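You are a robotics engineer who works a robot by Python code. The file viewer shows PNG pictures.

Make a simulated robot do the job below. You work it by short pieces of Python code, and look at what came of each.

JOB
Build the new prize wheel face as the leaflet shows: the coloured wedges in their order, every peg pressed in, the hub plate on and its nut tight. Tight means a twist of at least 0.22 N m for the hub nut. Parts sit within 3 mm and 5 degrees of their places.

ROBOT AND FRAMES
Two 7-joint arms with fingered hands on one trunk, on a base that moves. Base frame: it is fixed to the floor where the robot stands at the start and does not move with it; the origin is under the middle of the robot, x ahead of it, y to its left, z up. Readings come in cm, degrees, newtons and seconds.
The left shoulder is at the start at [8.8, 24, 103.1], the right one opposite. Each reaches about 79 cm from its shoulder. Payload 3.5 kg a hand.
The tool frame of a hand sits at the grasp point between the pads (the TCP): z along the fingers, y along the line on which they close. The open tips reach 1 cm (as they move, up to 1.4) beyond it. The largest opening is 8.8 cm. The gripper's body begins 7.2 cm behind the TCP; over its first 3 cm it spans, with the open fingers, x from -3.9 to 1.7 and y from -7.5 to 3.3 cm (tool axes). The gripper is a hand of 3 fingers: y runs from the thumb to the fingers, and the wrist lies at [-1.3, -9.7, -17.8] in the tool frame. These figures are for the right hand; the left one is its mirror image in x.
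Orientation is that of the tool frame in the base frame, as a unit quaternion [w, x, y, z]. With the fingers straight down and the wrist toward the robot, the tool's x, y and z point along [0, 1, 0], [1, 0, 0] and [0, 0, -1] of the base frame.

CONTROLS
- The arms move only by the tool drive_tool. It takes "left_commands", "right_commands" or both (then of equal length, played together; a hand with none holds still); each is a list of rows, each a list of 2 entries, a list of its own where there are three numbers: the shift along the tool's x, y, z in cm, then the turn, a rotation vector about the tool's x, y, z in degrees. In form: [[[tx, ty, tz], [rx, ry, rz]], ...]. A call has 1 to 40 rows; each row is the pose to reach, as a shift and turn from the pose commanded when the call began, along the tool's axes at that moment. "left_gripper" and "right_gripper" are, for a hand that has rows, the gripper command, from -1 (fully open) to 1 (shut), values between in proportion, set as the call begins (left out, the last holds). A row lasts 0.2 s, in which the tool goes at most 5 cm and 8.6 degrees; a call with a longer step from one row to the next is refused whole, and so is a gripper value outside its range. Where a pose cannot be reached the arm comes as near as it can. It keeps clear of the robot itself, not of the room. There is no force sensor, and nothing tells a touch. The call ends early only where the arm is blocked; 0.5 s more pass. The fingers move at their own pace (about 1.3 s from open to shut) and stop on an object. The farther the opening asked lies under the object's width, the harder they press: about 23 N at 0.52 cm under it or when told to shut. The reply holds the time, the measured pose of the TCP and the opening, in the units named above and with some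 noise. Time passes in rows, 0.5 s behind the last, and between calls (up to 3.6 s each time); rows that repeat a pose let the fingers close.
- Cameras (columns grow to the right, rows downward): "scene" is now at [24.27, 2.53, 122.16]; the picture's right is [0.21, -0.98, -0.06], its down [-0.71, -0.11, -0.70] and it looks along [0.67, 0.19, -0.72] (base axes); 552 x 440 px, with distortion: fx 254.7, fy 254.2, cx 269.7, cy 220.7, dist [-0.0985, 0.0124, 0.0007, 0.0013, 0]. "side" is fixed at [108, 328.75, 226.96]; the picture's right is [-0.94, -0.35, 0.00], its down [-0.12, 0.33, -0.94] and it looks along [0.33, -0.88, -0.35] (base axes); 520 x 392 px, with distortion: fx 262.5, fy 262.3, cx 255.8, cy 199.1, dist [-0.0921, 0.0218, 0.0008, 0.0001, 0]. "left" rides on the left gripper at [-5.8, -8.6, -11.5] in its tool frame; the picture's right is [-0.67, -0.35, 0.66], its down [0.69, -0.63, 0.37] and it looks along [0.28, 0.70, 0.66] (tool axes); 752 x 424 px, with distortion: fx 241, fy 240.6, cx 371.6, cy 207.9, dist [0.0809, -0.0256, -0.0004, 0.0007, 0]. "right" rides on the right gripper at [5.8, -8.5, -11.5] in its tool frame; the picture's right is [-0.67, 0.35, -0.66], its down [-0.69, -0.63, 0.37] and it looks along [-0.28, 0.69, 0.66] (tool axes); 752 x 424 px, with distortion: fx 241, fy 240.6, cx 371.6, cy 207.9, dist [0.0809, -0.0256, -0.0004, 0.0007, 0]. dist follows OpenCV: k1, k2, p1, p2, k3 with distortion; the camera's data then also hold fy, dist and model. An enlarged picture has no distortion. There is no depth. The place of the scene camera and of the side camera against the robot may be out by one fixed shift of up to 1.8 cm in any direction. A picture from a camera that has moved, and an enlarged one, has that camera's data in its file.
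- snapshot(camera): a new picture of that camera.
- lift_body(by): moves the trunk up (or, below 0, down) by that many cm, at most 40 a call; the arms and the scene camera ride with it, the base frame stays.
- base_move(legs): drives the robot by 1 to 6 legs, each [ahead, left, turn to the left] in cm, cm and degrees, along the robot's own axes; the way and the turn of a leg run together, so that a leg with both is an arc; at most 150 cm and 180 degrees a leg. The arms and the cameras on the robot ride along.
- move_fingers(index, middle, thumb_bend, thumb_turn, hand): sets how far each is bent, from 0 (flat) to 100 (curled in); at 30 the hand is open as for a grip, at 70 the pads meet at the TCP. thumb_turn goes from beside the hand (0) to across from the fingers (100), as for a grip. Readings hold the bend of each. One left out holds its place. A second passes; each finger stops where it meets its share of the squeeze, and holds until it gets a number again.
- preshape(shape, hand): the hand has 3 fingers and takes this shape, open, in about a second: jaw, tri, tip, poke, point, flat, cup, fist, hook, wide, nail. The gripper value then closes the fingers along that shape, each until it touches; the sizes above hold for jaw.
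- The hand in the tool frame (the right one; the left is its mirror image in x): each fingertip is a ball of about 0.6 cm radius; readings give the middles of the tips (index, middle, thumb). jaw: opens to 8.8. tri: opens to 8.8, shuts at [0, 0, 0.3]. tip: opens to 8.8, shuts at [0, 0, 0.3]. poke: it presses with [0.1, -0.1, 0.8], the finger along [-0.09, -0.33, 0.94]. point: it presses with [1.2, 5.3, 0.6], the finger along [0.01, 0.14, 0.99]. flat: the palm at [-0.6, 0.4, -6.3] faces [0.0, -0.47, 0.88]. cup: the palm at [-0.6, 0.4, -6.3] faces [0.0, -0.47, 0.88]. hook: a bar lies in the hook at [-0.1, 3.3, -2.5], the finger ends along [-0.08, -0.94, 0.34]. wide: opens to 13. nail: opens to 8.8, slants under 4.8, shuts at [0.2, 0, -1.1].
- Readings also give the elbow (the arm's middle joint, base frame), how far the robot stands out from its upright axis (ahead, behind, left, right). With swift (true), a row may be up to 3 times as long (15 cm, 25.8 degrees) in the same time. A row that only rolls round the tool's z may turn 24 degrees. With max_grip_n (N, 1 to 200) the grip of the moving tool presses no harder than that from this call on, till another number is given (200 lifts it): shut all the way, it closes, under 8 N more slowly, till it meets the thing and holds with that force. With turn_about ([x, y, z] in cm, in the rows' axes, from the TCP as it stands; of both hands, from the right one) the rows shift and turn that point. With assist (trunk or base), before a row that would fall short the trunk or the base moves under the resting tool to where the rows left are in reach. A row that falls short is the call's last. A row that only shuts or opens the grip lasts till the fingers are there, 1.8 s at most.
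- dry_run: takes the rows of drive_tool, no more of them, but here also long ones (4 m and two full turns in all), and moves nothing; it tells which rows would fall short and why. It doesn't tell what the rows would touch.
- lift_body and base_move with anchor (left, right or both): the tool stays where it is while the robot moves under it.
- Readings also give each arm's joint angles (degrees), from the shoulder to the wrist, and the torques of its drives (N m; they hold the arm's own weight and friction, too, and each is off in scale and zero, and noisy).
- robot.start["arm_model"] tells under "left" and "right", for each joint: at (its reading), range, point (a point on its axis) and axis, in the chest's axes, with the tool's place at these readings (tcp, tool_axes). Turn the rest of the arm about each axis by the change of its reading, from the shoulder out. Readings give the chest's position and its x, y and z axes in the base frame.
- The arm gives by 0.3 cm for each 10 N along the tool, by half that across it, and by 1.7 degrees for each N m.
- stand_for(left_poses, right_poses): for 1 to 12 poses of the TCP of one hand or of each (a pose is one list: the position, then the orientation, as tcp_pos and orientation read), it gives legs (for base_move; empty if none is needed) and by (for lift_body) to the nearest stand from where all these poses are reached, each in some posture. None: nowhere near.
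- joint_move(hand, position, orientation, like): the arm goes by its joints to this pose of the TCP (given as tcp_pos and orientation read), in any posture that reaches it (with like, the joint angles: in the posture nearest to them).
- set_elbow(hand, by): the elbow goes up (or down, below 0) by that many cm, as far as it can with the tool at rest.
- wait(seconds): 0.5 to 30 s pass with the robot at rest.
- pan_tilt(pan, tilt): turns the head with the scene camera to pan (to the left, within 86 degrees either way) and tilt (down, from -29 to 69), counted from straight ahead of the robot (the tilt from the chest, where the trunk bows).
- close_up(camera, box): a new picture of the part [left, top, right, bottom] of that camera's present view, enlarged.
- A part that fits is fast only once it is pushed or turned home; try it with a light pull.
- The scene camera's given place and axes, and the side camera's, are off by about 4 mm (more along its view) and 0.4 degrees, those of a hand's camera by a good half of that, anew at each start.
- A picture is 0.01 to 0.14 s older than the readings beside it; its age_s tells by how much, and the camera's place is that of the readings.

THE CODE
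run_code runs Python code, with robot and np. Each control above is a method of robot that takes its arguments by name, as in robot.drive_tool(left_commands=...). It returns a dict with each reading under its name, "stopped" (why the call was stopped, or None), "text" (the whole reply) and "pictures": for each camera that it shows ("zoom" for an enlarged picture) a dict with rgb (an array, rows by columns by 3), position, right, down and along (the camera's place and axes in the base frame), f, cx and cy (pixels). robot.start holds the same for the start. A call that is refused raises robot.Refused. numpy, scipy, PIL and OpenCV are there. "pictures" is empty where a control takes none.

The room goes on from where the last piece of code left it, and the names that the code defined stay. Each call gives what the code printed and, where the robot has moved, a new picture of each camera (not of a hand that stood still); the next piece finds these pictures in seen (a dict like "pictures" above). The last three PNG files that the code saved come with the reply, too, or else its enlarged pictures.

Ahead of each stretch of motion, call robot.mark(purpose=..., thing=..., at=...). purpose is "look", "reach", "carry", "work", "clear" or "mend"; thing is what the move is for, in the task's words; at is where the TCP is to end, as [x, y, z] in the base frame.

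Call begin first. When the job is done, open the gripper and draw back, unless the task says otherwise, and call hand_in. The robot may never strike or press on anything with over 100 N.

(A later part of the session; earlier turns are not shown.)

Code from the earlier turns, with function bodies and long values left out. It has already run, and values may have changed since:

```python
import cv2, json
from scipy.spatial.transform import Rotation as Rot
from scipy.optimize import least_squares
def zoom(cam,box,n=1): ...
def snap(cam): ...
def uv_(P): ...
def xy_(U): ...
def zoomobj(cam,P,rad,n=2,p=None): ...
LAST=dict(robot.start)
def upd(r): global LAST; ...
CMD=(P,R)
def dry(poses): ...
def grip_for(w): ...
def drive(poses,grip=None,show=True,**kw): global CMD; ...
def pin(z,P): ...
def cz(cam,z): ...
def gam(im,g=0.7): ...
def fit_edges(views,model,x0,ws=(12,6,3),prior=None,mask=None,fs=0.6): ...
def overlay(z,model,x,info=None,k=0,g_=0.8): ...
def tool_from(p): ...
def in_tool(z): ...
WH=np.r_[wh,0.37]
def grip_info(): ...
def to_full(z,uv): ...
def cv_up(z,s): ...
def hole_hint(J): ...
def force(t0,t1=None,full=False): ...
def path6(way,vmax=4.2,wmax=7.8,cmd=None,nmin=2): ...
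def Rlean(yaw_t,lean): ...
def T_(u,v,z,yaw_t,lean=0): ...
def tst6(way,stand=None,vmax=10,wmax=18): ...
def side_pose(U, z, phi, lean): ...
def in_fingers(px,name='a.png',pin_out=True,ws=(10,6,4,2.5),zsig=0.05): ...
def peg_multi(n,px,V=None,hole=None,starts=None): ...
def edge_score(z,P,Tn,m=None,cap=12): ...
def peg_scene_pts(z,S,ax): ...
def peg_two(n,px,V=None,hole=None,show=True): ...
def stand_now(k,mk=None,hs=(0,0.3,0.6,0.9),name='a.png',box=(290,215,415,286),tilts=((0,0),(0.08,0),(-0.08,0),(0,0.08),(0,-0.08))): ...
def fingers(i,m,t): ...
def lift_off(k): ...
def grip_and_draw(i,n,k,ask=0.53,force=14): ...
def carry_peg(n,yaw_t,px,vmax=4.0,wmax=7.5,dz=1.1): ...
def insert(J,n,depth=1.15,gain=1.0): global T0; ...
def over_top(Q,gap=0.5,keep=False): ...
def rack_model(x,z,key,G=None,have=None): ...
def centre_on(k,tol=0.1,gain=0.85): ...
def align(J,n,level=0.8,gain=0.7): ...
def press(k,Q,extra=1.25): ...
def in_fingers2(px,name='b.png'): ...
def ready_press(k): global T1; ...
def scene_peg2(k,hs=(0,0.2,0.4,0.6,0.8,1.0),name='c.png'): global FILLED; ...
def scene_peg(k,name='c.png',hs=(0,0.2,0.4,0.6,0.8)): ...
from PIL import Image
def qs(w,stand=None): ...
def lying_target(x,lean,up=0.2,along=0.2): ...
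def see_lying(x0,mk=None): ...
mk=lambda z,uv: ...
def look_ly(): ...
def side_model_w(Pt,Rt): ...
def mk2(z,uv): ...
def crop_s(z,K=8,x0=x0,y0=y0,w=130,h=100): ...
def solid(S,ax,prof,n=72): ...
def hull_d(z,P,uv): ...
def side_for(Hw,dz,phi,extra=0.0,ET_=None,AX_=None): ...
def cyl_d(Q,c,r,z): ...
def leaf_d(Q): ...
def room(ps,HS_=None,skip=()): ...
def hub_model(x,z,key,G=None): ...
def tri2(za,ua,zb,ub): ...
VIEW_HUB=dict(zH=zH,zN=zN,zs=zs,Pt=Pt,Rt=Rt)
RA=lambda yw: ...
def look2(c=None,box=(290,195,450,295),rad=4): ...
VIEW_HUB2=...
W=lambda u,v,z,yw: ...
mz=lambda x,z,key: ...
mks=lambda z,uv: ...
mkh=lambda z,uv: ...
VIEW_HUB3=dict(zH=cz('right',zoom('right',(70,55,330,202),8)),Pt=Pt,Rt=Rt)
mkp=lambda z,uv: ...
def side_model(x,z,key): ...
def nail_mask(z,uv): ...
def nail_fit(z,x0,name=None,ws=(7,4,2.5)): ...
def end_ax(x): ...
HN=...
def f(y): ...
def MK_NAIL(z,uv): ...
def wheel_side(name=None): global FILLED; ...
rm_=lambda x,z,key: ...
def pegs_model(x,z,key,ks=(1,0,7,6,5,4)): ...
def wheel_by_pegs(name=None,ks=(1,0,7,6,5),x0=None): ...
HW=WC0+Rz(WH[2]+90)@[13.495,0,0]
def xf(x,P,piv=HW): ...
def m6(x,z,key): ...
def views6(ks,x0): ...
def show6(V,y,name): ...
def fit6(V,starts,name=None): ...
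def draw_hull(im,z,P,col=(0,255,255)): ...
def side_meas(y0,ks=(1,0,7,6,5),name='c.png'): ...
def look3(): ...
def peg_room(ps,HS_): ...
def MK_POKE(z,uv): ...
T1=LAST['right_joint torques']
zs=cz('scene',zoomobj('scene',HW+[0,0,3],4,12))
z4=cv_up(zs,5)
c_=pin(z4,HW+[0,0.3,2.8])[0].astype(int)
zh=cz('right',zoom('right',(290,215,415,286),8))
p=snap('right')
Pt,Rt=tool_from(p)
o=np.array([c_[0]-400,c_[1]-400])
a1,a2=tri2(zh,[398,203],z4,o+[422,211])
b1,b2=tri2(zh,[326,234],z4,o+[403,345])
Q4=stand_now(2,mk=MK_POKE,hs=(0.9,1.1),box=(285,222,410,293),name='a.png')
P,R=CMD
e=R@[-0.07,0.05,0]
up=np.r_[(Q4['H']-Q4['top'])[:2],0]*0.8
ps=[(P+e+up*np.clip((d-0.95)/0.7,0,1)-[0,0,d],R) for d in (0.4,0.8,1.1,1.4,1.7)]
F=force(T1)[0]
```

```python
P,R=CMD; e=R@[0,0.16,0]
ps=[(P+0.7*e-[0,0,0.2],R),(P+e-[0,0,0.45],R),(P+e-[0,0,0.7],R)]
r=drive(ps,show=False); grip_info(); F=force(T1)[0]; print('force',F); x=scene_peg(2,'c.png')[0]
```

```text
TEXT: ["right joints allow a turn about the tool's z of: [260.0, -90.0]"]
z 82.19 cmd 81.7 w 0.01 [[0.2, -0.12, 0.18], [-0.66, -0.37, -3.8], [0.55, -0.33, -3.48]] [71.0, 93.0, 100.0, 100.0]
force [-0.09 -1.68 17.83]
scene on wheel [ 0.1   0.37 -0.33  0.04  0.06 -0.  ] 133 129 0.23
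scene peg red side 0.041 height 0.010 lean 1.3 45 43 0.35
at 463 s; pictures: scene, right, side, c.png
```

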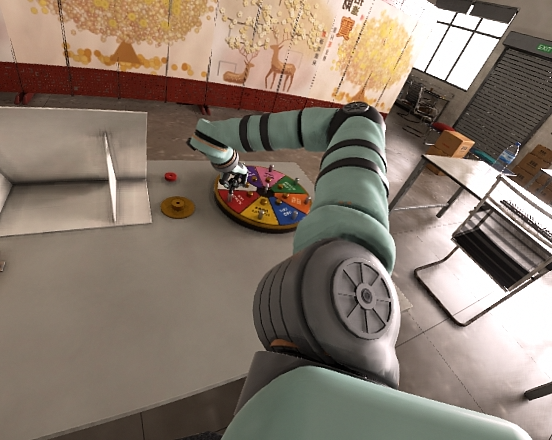

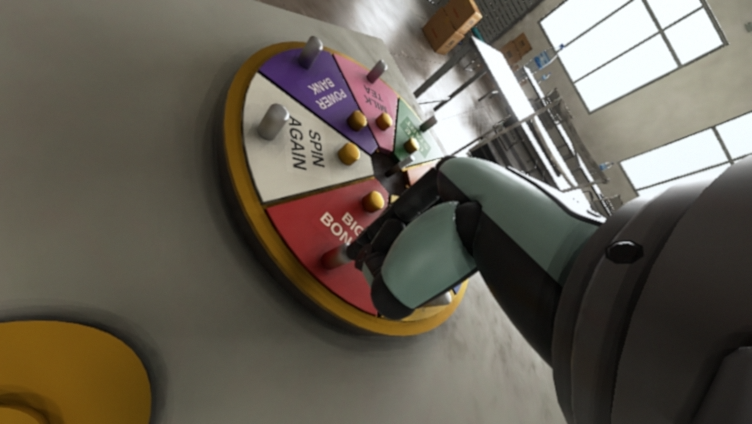

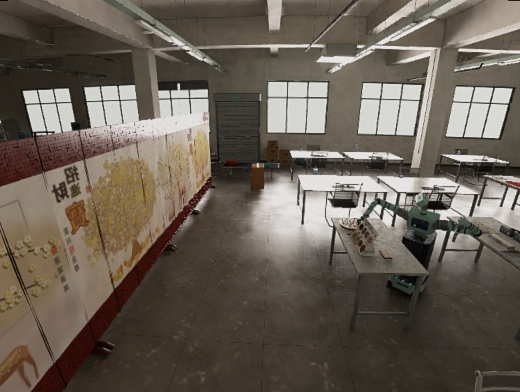

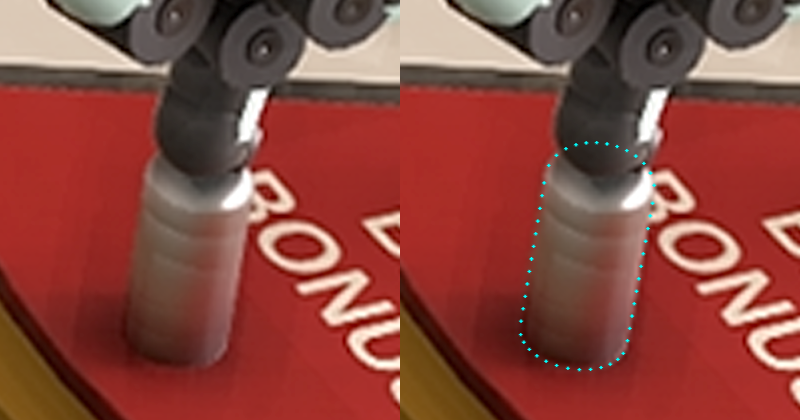

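```python
ZT=76.4
def hubm(c,G,z):
    return hub_model(np.r_[c[0],c[1],c[2],G[0],c[2]+G[1],G[2],G[3],G[4]],z,None)
VH=[VIEW_HUB['zH'],VIEW_HUB2['zH'],VIEW_HUB3['zH']]
for i,z in enumerate(VH): z['i']=i
def yellow_img(z):
    im=z['rgb'].astype(np.float32); return im
G0=np.array([0.3,1.5,4.45,1.5,0.45]); c0=np.array([*xy_([89.5,-9.1]),ZT])
# start values from the outline of the plate and the hole of each view
cs=[]
for z in VH:
    im=z['rgb'].astype(int); m=((im[...,0]-im[...,2])>35)&(im[...,0]>im[...,1])&(im[...,1]>0.55*im[...,0])
    n,lab,st,ce=cv2.connectedComponentsWithStats(m.astype(np.uint8)); k=1+st[1:,4].argmax(); cn=max(cv2.findContours((lab==k).astype(np.uint8),cv2.RETR_EXTERNAL,cv2.CHAIN_APPROX_NONE)[0],key=len)[:,0,:].astype(float)
    cn=cn[(cn[:,0]>2)&(cn[:,0]<749)&(cn[:,1]>2)&(cn[:,1]<418)][::12]; z['cn']=cn
def f(y):
    return np.concatenate([hull_d(z,solid(y[2+3*i:5+3*i],np.array([0,0,1.0]),[(0,y[0]),(y[1],y[0])]),z['cn']) for i,z in enumerate(VH)]+[(y[4::3]-ZT)/0.03])
s=least_squares(f,np.r_[4.45,0.3,c0,c0,c0],loss='cauchy'); y=s.x; print('R,th',y[:2],[uv_(y[2+3*i:5+3*i]) for i in range(3)])
def mh(x,z,key): return hubm(x[5+3*z['i']:8+3*z['i']],x[:5],z)
best=[]
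for hb in (1.3,1.45,1.6,1.75):
    x,info=fit_edges(VH,mh,np.r_[y[1],hb,y[0],1.5,0.45,y[2:]],ws=(5,3,2),prior=lambda x:(x[7::3]-ZT)/0.1*3); best.append((info['inl'],x,info))
best.sort(key=lambda r:-r[0]); print([(b[0],b[1][:5].round(2).tolist()) for b in best],best[0][2]['n']); x=best[0][1]; HG=x[:5]; print([uv_(x[5+3*i:8+3*i]) for i in range(3)])
Image.fromarray(np.vstack([overlay(z,mh,x) for z in VH])).save('a.png')
```

```text
R,th [4.56 0.23] [array([89.5 , -9.12, 76.43]), array([89.5 , -9.13, 76.38]), array([89.67, -9.16, 76.39])]
[(261, [-0.0, 1.34, 4.63, 1.64, 0.46]), (261, [-0.0, 1.34, 4.63, 1.64, 0.46]), (261, [-0.0, 1.34, 4.63, 1.64, 0.46]), (260, [-0.0, 1.34, 4.63, 1.64, 0.46])] 263
[array([89.65, -9.16, 76.39]), array([89.69, -9.15, 76.4 ]), array([89.78, -9.26, 76.41])]
at 463 s; pictures: a.png
```

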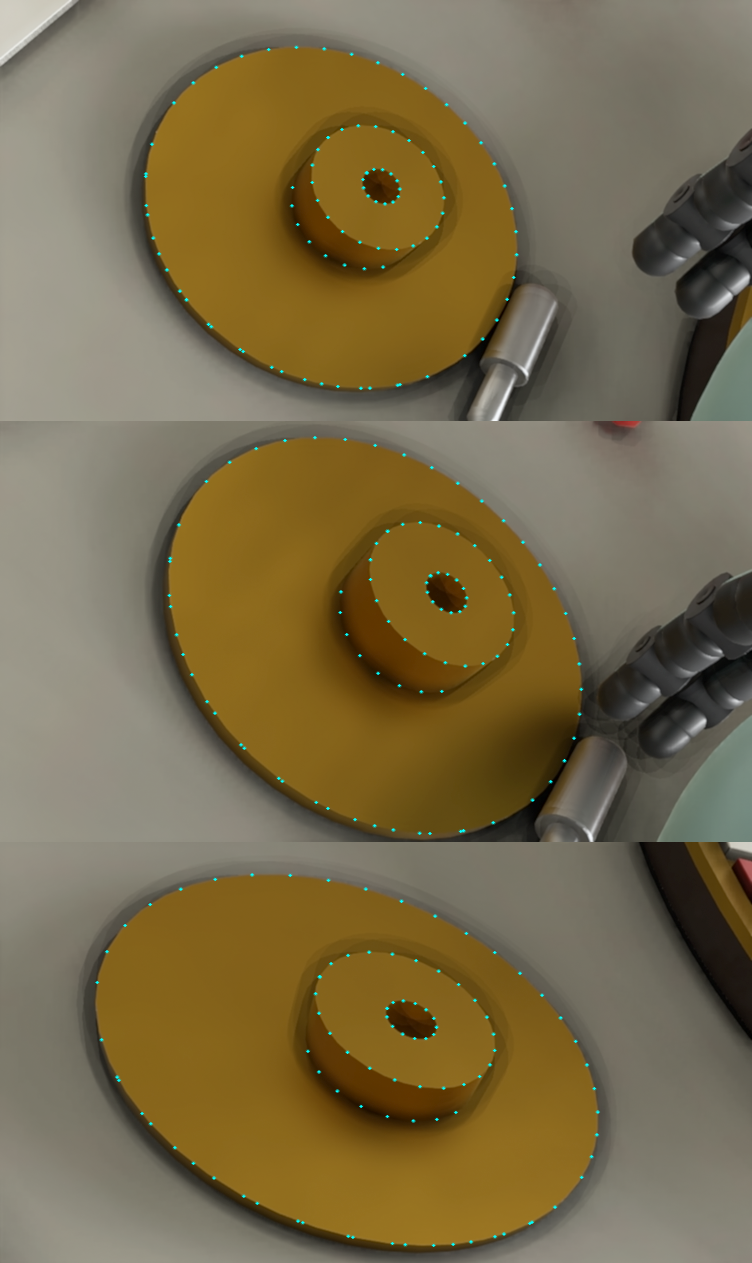

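```python
HG=np.array([0.3,1.6,4.53,1.6,0.45]); HUB=np.array([89.5,-9.12])
P,R=CMD
way=[(P+[0,0,2.2],R),T_(88.0,-18,84.6,-52),T_(89.5,-9.0,81.6,-25)]
ps=path6(way); rm=room(ps[1:],HN[2:]+[([0.2,0.1,-0.1],0.7)]); d=dry(ps+[T_(89.5,-9,77.4,-25),T_(89.5,-9,81,-25),T_(90,-20,88,-45),T_(91,-36.1,88,-72),T_(91,-36.1,80,-72)]); print(len(ps),d,{a:b[0] for a,b in rm.items()})
assert d.startswith('every row') and rm['leaf'][0]>2
robot.mark(purpose='reach',thing='hub plate',at=[*map(float,xy_(HUB)),77.5])
r=drive(ps,show=False)
r=upd(robot.preshape(shape='jaw',hand='right')); grip_info()
x=scene_peg(2,'c.png')[0]
```

```text
8 every row is in reach {'table': 4.6, 'leaf': 3.5, 'hub': 1.9, 'wheel': 4.5, 'knobs': 7.4, 'stud': 12.1, 'pegs': 2.2}
TEXT: ["right joints allow a turn about the tool's z of: [280.0, -60.0]"]
z 81.56 cmd 81.6 w 8.13 [[0.4, 4.75, 0.31], [-0.97, 4.61, 0.38], [0.05, -4.7, 0.17]] [32.0, 33.0, 33.0, 98.0]
scene on wheel [ 0.1   0.38 -0.31  0.04  0.06  0.  ] 122 118 0.25
scene peg red side 0.023 height 0.013 lean 0.7 49 48 0.21
at 466 s; pictures: scene, right, side, c.png
```

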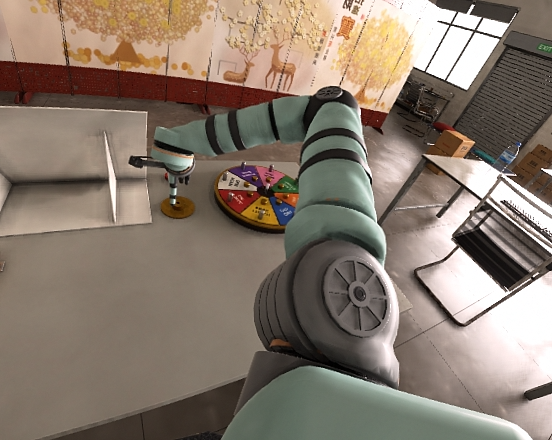

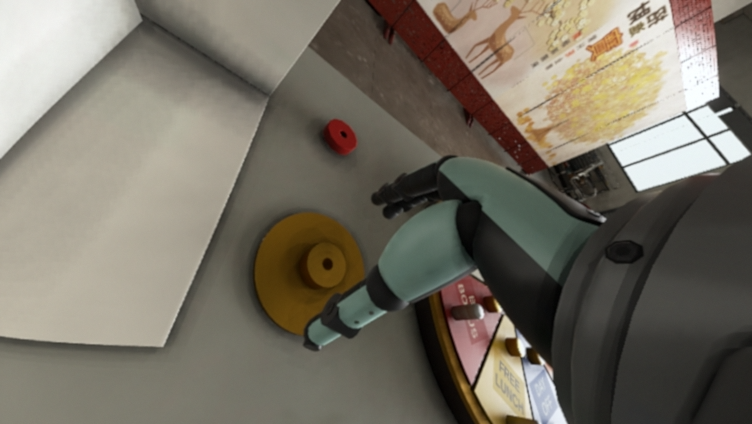

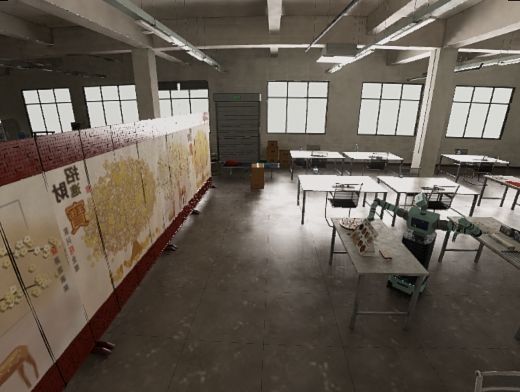

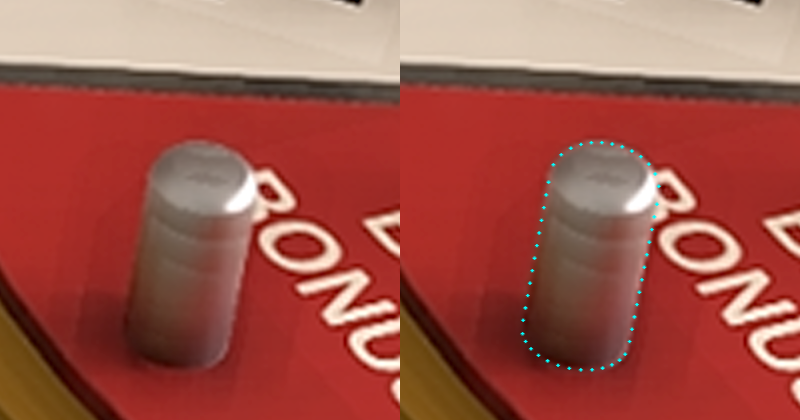

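```python
def hub6(x,z,key):
    """x: middle of the flange's top face, and two tilts"""
    c=np.array(x[:3]); R=Rot.from_rotvec([x[3],x[4],0]).as_matrix() if len(x)>3 else np.eye(3); R=R@z.get('R0',np.eye(3))
    e=R.T@(np.array(z['position'])-c); a0=np.arctan2(e[1],e[0]); P=[];Tn=[]
    def arc(r,zz,a1,a2,n):
        a=a0+np.radians(np.linspace(a1,a2,n,endpoint=False)); P.append(np.c_[r*np.cos(a),r*np.sin(a),0*a+zz]); Tn.append(np.c_[-np.sin(a),np.cos(a),0*a])
    arc(4.53,0,-180,180,60); arc(1.6,1.31,-180,180,28); arc(0.45,1.31,-180,180,14)
    return c+np.vstack(P)@R.T,np.vstack(Tn)@R.T,None
Mo=np.ones((424,752),np.uint8); cv2.fillPoly(Mo,[np.array([(368,192),(430,160),(455,150),(752,150),(752,424),(545,424),(478,277),(410,306),(385,322),(355,346),(312,355),(299,345),(303,320),(325,296),(362,280),(377,255),(392,228),(380,222)],np.int32)],0)
def mk_of(Mx):
    def f(z,uv):
        u=np.round(to_full(z,uv)).astype(int); return Mx[u[:,1].clip(0,423),u[:,0].clip(0,751)]>0
    return f
p=snap('right'); Pt,Rt=tool_from(p); print('tool',uv_(Pt),'cmd',uv_(CMD[0]))
zH=cz('right',zoom('right',(190,205,430,340),8)); res=[]
for d in [(0,0,0),(.15,0,0),(-.15,0,0),(0,.15,0),(0,-.15,0),(0,0,.15)]:
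    x,info=fit_edges([zH],hub6,np.r_[xy_(HUB),76.7]+d,ws=(8,4,2),mask=mk_of(Mo)); res.append((info['inl'],x,info))
res.sort(key=lambda r:-r[0]); x=res[0][1]; print([(r[0],uv_(r[1]).round(2).tolist()) for r in res],res[0][2]['n'],res[0][2]['rms']); print('in tool',Rt.T@(x-Pt)); XH=x
Image.fromarray(overlay(zH,hub6,x)).save('a.png')
zN=cz('right',zoom('right',(278,100,403,171),12)); VIEW_NUT3=dict(zN=zN,Pt=Pt,Rt=Rt,hub=XH)
Image.fromarray(cv2.resize(gam(zN['rgb'],0.65)[80:360,230:530],None,fx=3,fy=3,interpolation=cv2.INTER_CUBIC)).save('b.png')
```

```text
tool [89.41 -9.   81.59] cmd [89.5 -9.  81.6]
[(85, [89.5, -9.11, 76.63]), (85, [89.5, -9.11, 76.63]), (85, [89.5, -9.11, 76.63]), (85, [89.5, -9.11, 76.63]), (85, [89.5, -9.11, 76.63]), (85, [89.5, -9.11, 76.63])] 85 0.25026572383656354
in tool [-0.04  0.13  4.96]
at 466 s; pictures: a.png, b.png
```

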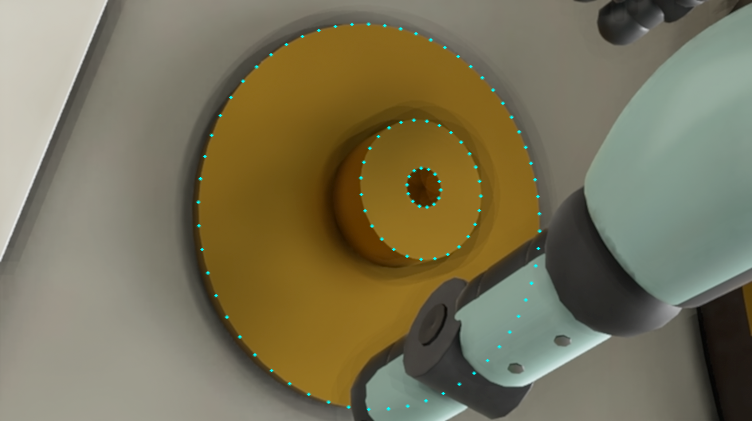

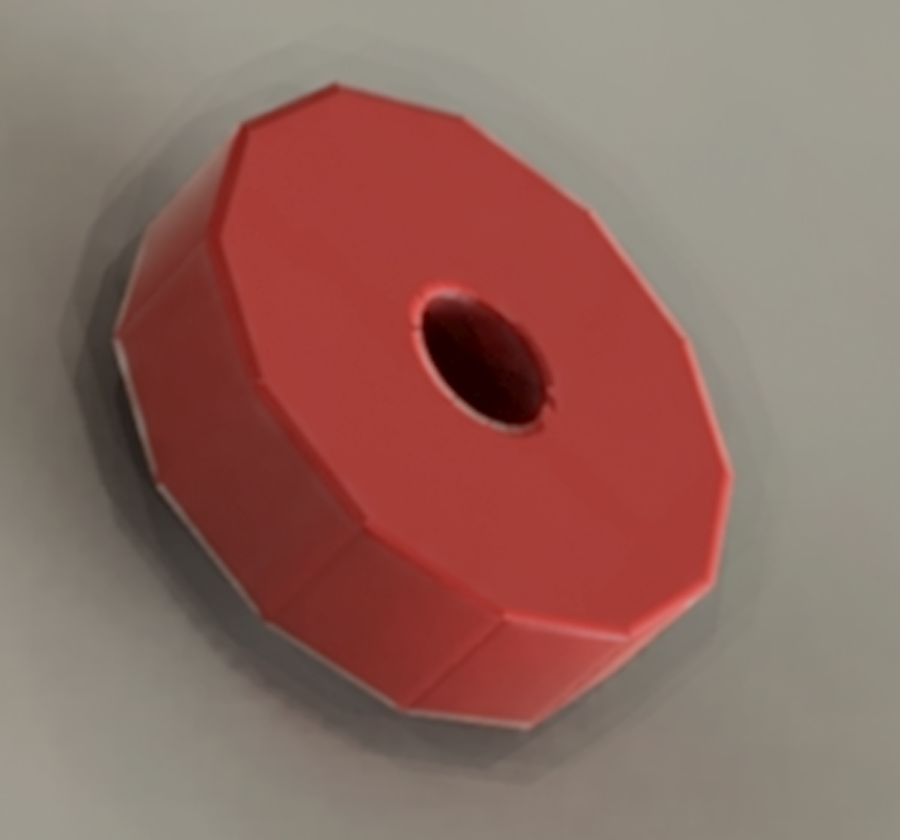

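```python
P,R=CMD; k=Rt.T@(XH-Pt); D=R@(k-[-0.1,0.03,0.86])
ps=[(P+D*np.array([a_,a_,b_]),R) for a_,b_ in ((0.5,0.15),(0.9,0.45),(1,0.75),(1,0.93),(1,1))]
robot.mark(purpose='reach',thing='hub plate',at=[float(v) for v in P+D])
r=drive(ps,grip=grip_for(4.3),max_grip_n=8,show=False); grip_info(); T0=LAST['right_joint torques']
def hub_in_tool(x0,name=None,mk=None,tilt=True):
    zt=in_tool(zoom('right',(235,175,485,316),6)); zt['R0']=np.diag([1.,-1,-1]); res=[]
    for d in [(0,0,0),(.15,0,0),(-.15,0,0),(0,.15,0),(0,-.15,0),(0,0,.15),(0,0,-.15)]:
        x,info=fit_edges([zt],hub6,np.r_[np.array(x0[:3])+d,x0[3:]],ws=(8,4,2),mask=mk); res.append((info['inl'],x,info))
    res.sort(key=lambda r:-r[0]); _,x,info=res[0]; print('hub in tool',x.round(3).tolist(),info['inl'],info['n'],round(info['rms'],2))
    if name: Image.fromarray(overlay(zt,hub6,x)).save(name)
    return x
Mg=np.ones((424,752),np.uint8); cv2.fillPoly(Mg,[np.array([(352,222),(375,195),(430,160),(455,150),(752,150),(752,424),(545,424),(478,277),(405,312),(385,315),(355,322),(325,312),(322,285),(345,266),(372,266),(378,250),(366,244)],np.int32)],0)
MK_HUB=mk_of(Mg)
xk=hub_in_tool([-0.1,0.03,0.86],'a.png',MK_HUB)
```

```text
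TEXT: ["right joints allow a turn about the tool's z of: [270.0, -50.0]"]
z 77.45 cmd 77.5 w 4.57 [[0.51, 2.71, 0.39], [-0.89, 2.86, 0.28], [0.01, -3.18, 0.27]] [51.0, 50.0, 48.0, 100.0]
hub in tool [-0.161, -0.014, 0.781] 47 47 0.21
at 467 s; pictures: scene, right, side, a.png
```

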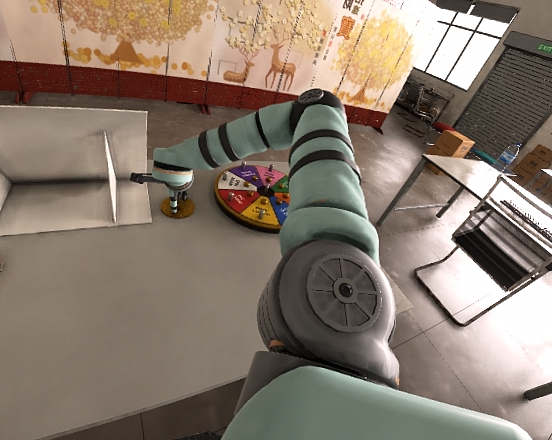

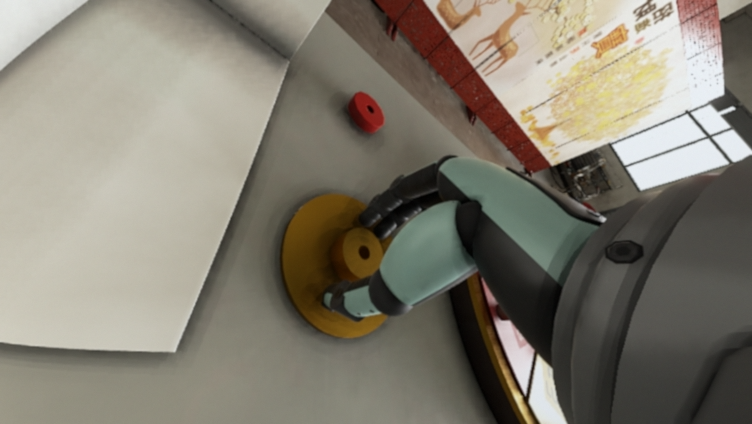

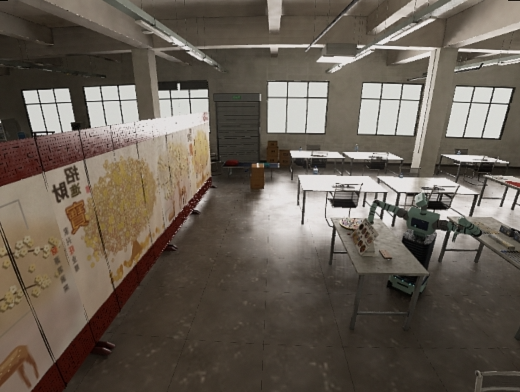

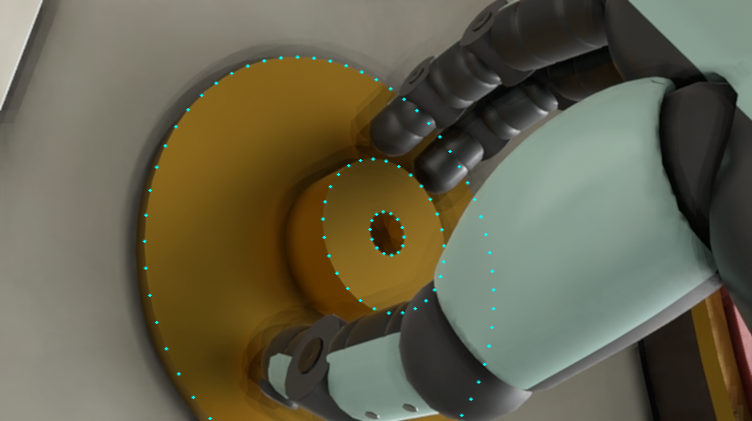

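```python
P,R=CMD; P=P+R@[-0.06,0,0]
r=drive([(P,R)]*5,grip=grip_for(2.4),max_grip_n=8,show=False); grip_info()
xk1=hub_in_tool(np.r_[xk,0,0],None,MK_HUB); T0=LAST['right_joint torques']
robot.mark(purpose='carry',thing='hub plate',at=[float(WH[0]),float(WH[1]),80.3])
r=drive([(P+[0,0,0.6],R),(P+[0,0,1.5],R)],show=False); grip_info(); print('weight',force(T0)[0])
xk2=hub_in_tool(xk1,'a.png',MK_HUB)
```

```text
TEXT: ["right joints allow a turn about the tool's z of: [270.0, -50.0]"]
z 77.49 cmd 77.5 w 2.69 [[0.46, 1.84, 0.37], [-0.96, 1.91, 0.34], [0.02, -2.07, 0.19]] [59.0, 59.0, 57.0, 100.0]
hub in tool [-0.155, 0.05, 0.811, 0.001, 0.001] 49 49 0.23
TEXT: ["right joints allow a turn about the tool's z of: [270.0, -50.0]"]
z 78.94 cmd 79.0 w 2.59 [[0.46, 1.84, 0.37], [-0.96, 1.91, 0.34], [-0.04, -2.0, 0.16]] [59.0, 59.0, 58.0, 100.0]
weight [-1.2  -1.25 -0.58]
hub in tool [-0.011, 0.05, 0.957, 0.021, 0.133] 46 46 0.22
at 470 s; pictures: scene, right, side, a.png
```

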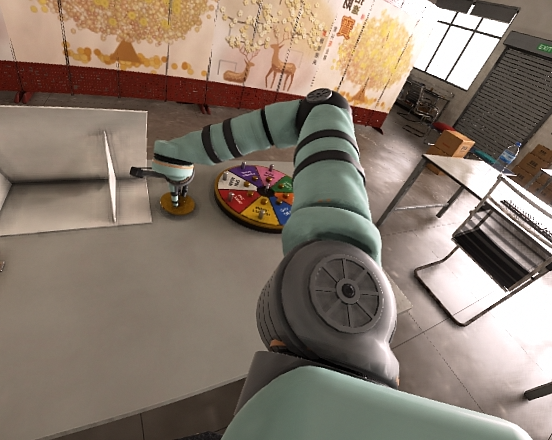

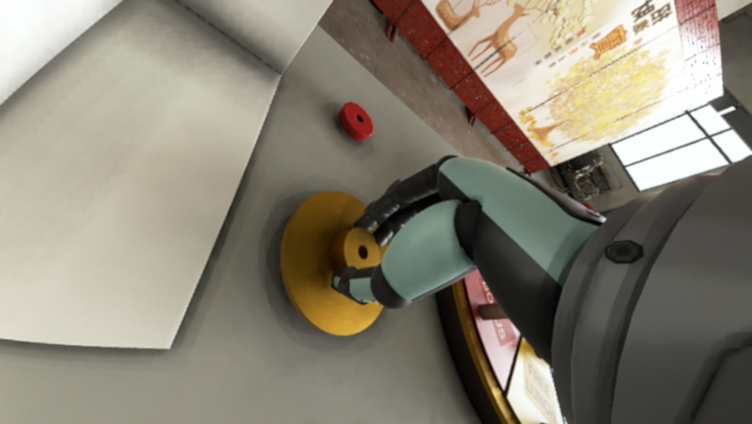

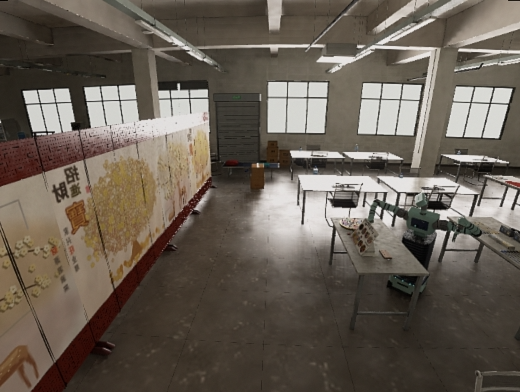

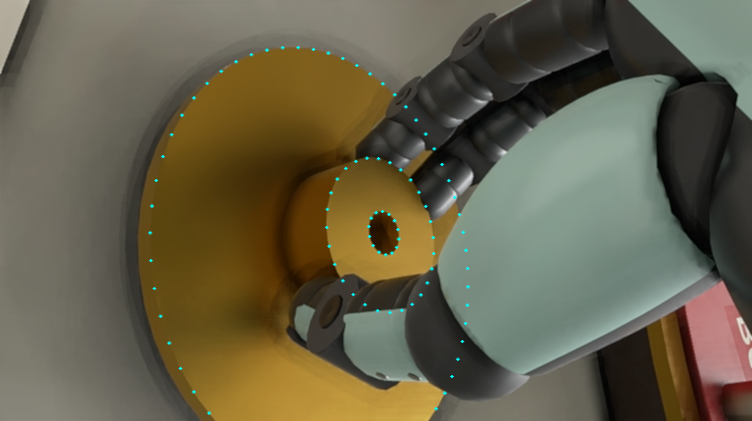

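```python
xk3=hub_in_tool(xk2,None,MK_HUB)
r=upd(robot.wait(seconds=1)); grip_info(); print(LAST['time_s'])
xk4=hub_in_tool(xk3,'a.png',MK_HUB)
zs=cz('scene',zoomobj('scene',CMD[0],6,8)); Image.fromarray(gam(cv_up(zs,2)['rgb'],0.8)).save('b.png')
```

```text
hub in tool [-0.011, 0.05, 0.957, 0.021, 0.133] 45 45 0.23
z 78.91 cmd 79.0 w 2.49 [[0.55, 1.74, 0.41], [-1.04, 1.82, 0.26], [0.02, -1.94, 0.26]] [59.0, 59.0, 58.0, 100.0]
470.6
hub in tool [-0.04, 0.03, 0.979, 0.024, 0.124] 45 46 0.26
at 471 s; pictures: scene, side, a.png, b.png
```

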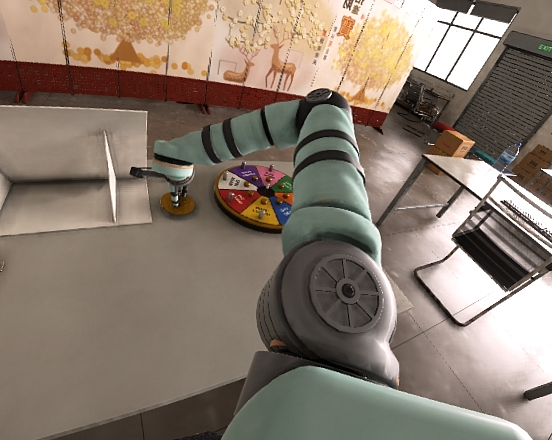

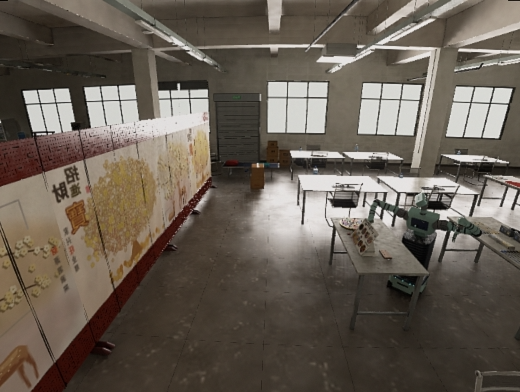

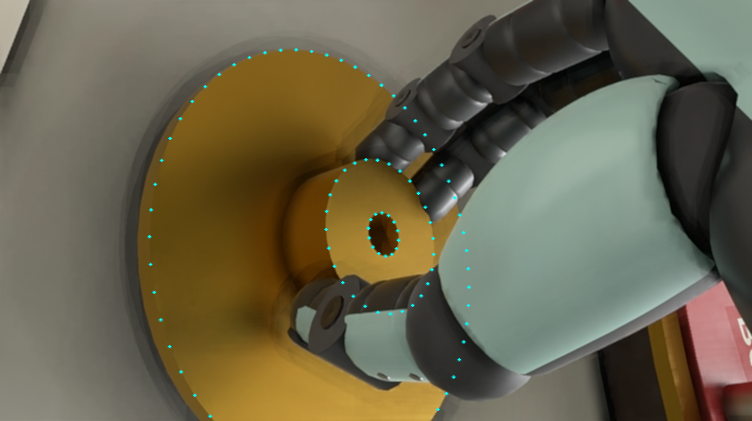

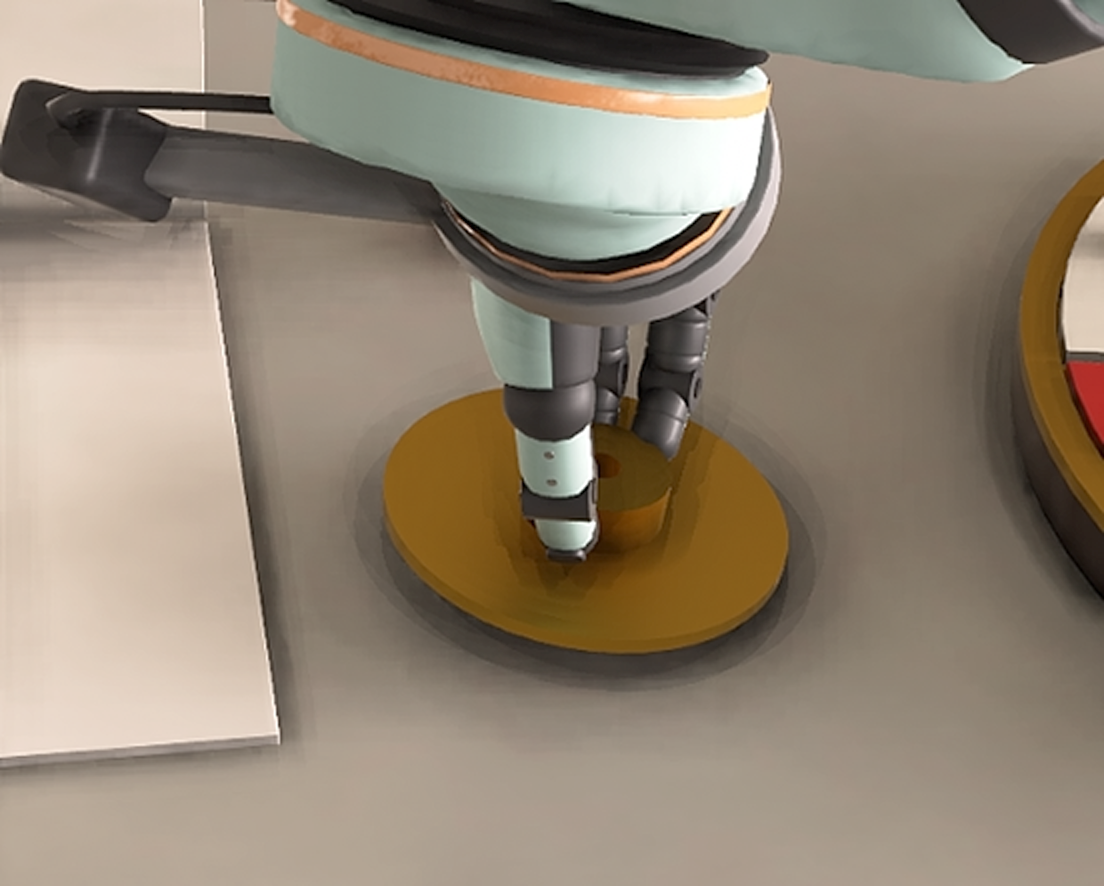

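```python
robot.mark(purpose='mend',thing='hub plate',at=[float(v) for v in P])
P=P-[0,0,0.03]
r=drive([(P+[0,0,0.7],R),(P+[0,0,0.2],R)],show=False)
r=drive([(P+[0,0,0.1],R),(P,R)],grip=grip_for(3.1),max_grip_n=11,show=False); grip_info()
r=drive([CMD],grip=grip_for(2.0),max_grip_n=11,show=False); grip_info(); print(LAST['time_s'])
xk1=hub_in_tool([-0.1,0.05,0.8,0,0],'a.png',MK_HUB)
```

```text
TEXT: ["right joints allow a turn about the tool's z of: [270.0, -50.0]"]
TEXT: ["right joints allow a turn about the tool's z of: [270.0, -50.0]"]
z 77.42 cmd 77.47 w 2.87 [[0.53, 2.05, 0.43], [-0.87, 2.11, 0.32], [0.05, -2.2, 0.31]] [57.0, 57.0, 56.0, 100.0]
TEXT: ["right joints allow a turn about the tool's z of: [270.0, -50.0]"]
z 77.4 cmd 77.47 w 2.53 [[0.53, 1.84, 0.31], [-0.91, 1.78, 0.23], [0.03, -1.96, 0.19]] [59.0, 59.0, 58.0, 100.0]
473.0
hub in tool [-0.101, 0.041, 0.771, 0.002, 0.002] 48 49 0.23
at 473 s; pictures: scene, right, side, a.png
```

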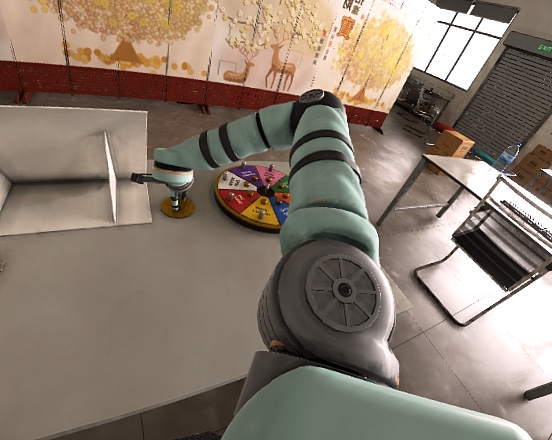

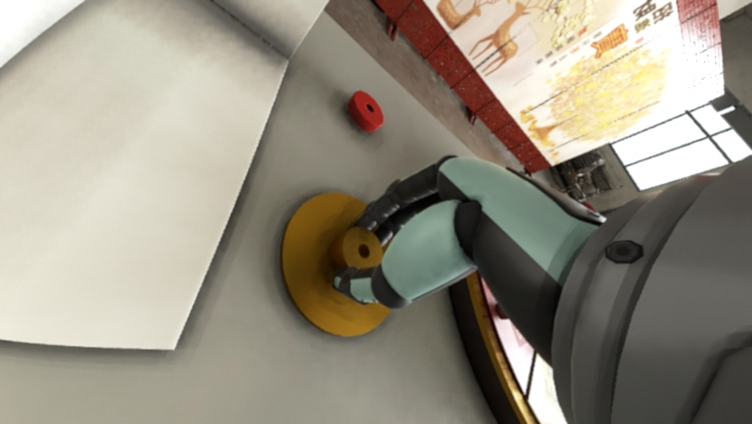

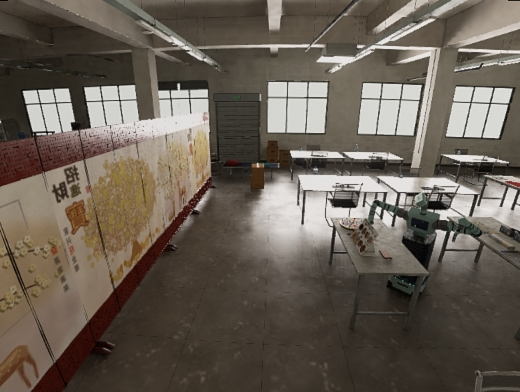

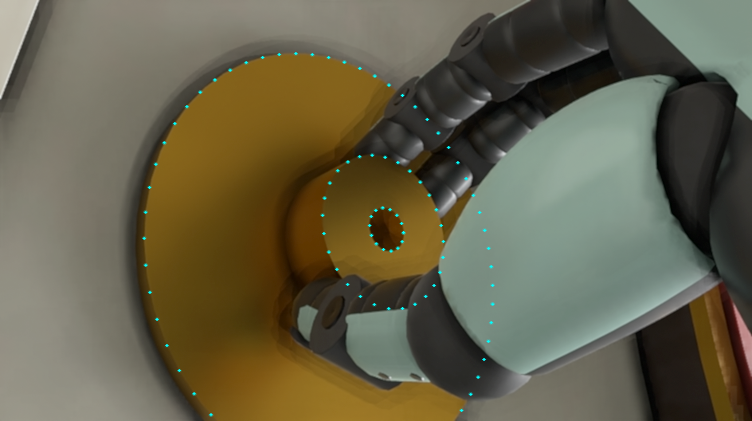

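```python
P,R=CMD
robot.mark(purpose='carry',thing='hub plate',at=[float(WH[0]),float(WH[1]),80.3])
r=drive([(P+[0,0,0.4],R),(P+[0,0,1.3],R),(P+[0,0,2.5],R)],show=False); grip_info(); print(LAST['time_s'])
xk2=hub_in_tool(xk1,'a.png',MK_HUB)
```

```text
TEXT: ["right joints allow a turn about the tool's z of: [270.0, -60.0]"]
z 79.96 cmd 79.97 w 2.5 [[0.53, 1.84, 0.31], [-0.91, 1.78, 0.23], [0.03, -1.96, 0.19]] [59.0, 59.0, 58.0, 100.0]
474.0
hub in tool [-0.105, 0.058, 0.829, 0.003, 0.022] 49 49 0.26
at 474 s; pictures: scene, right, side, a.png
```

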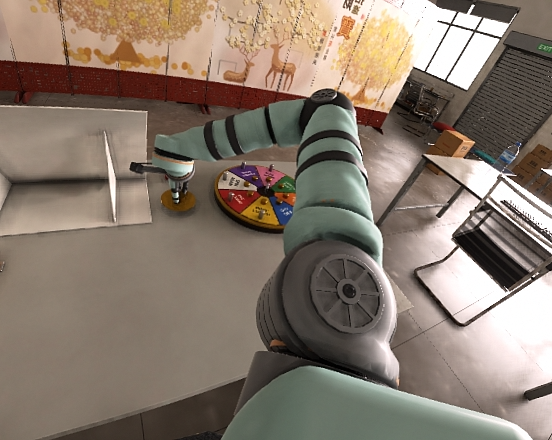

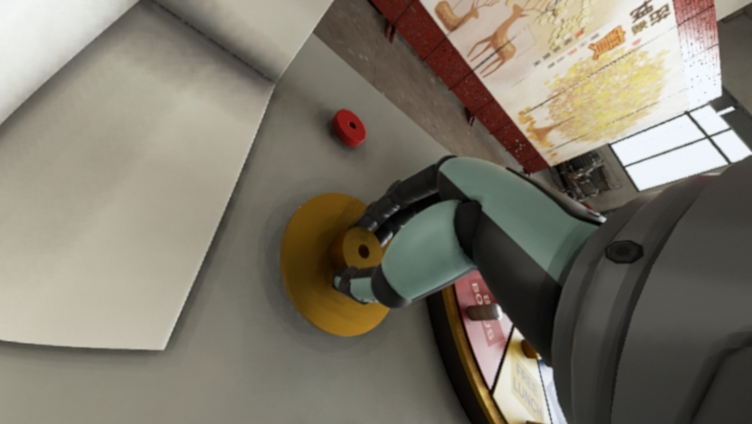

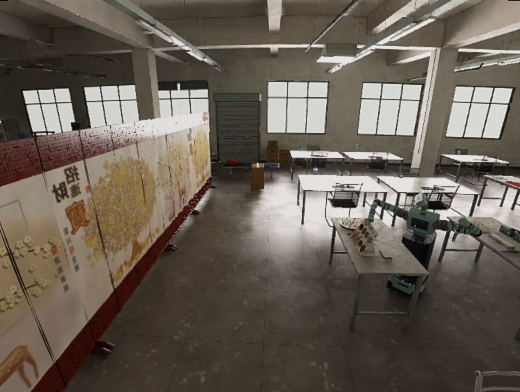

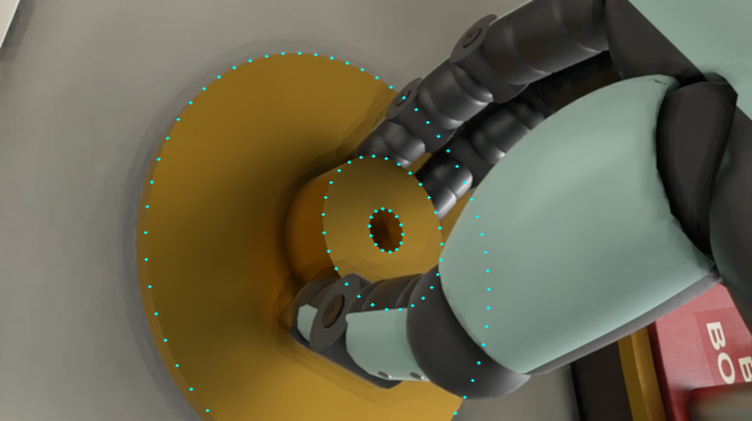

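```python
wc=uv_(np.r_[WH[:2],0])
Rf=Rlean(-72,0)@Rot.from_rotvec([-xk2[3],-xk2[4],0]).as_matrix()
Pf=np.array([WH[0],WH[1],83.4])-Rf@(xk2[:3]+[0,0,0.3])
way=[T_(89.5,-11.0,83.0,-28),T_(89.8,-17,85.0,-38),T_(90.5,-28,85.2,-58),(Pf,Rf)]
ps=path6(way,vmax=3.6,wmax=7); rm=room(ps,HN[2:]); d=dry(ps+[(Pf-[0,0,4.4],Rf)]); print(len(ps),d,{a:b[0] for a,b in rm.items()},[uv_(q[0]).round(1).tolist() for q in ps[:5]])
assert d.startswith('every row') and rm['leaf'][0]>2
r=drive(ps); xk3=hub_in_tool(xk2,'a.png',MK_HUB)
zs=cz('scene',zoomobj('scene',np.array([WH[0],WH[1],81.5]),9,8)); Image.fromarray(gam(cv_up(zs,2)['rgb'],0.8)).save('b.png')
```

```text
10 every row is in reach {'table': 5.5, 'leaf': 3.5, 'hub': 3.0, 'wheel': 5.5, 'knobs': 4.4, 'stud': 3.7, 'pegs': 3.7} [[89.5, -9.8, 81.6], [89.5, -12.1, 83.7], [89.7, -15.2, 84.7], [89.9, -18.3, 85.0], [90.1, -21.5, 85.1]]
TEXT: ["right joints allow a turn about the tool's z of: [60.0, -70.0]"]
meas-cmd [ 0.11  0.09 -0.17] [0.14 0.26 0.11]
t 476.6 tcp [97.94 -6.06 84.36] uv [ 91.27 -36.03] yaw(base) -53.9 w 2.49 base [16.59 -4.53 45.  ] elbow [ 61. -35. 112.] chest z 104.07 
 q [108.5, 119.8, -120.2, 81.5, -134.2, 90.4, -102.3] tq [3.34, -0.51, 7.23, -2.7, -0.53, -0.13, 0.16] 
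 tips [[0.53, 1.84, 0.31], [-0.91, 1.78, 0.23], [0.03, -1.96, 0.19]] [59.0, 59.0, 58.0, 100.0]
hub in tool [-0.061, 0.056, 0.858, 0.004, 0.037] 48 49 0.2
at 477 s; pictures: scene, right, side, a.png, b.png
```

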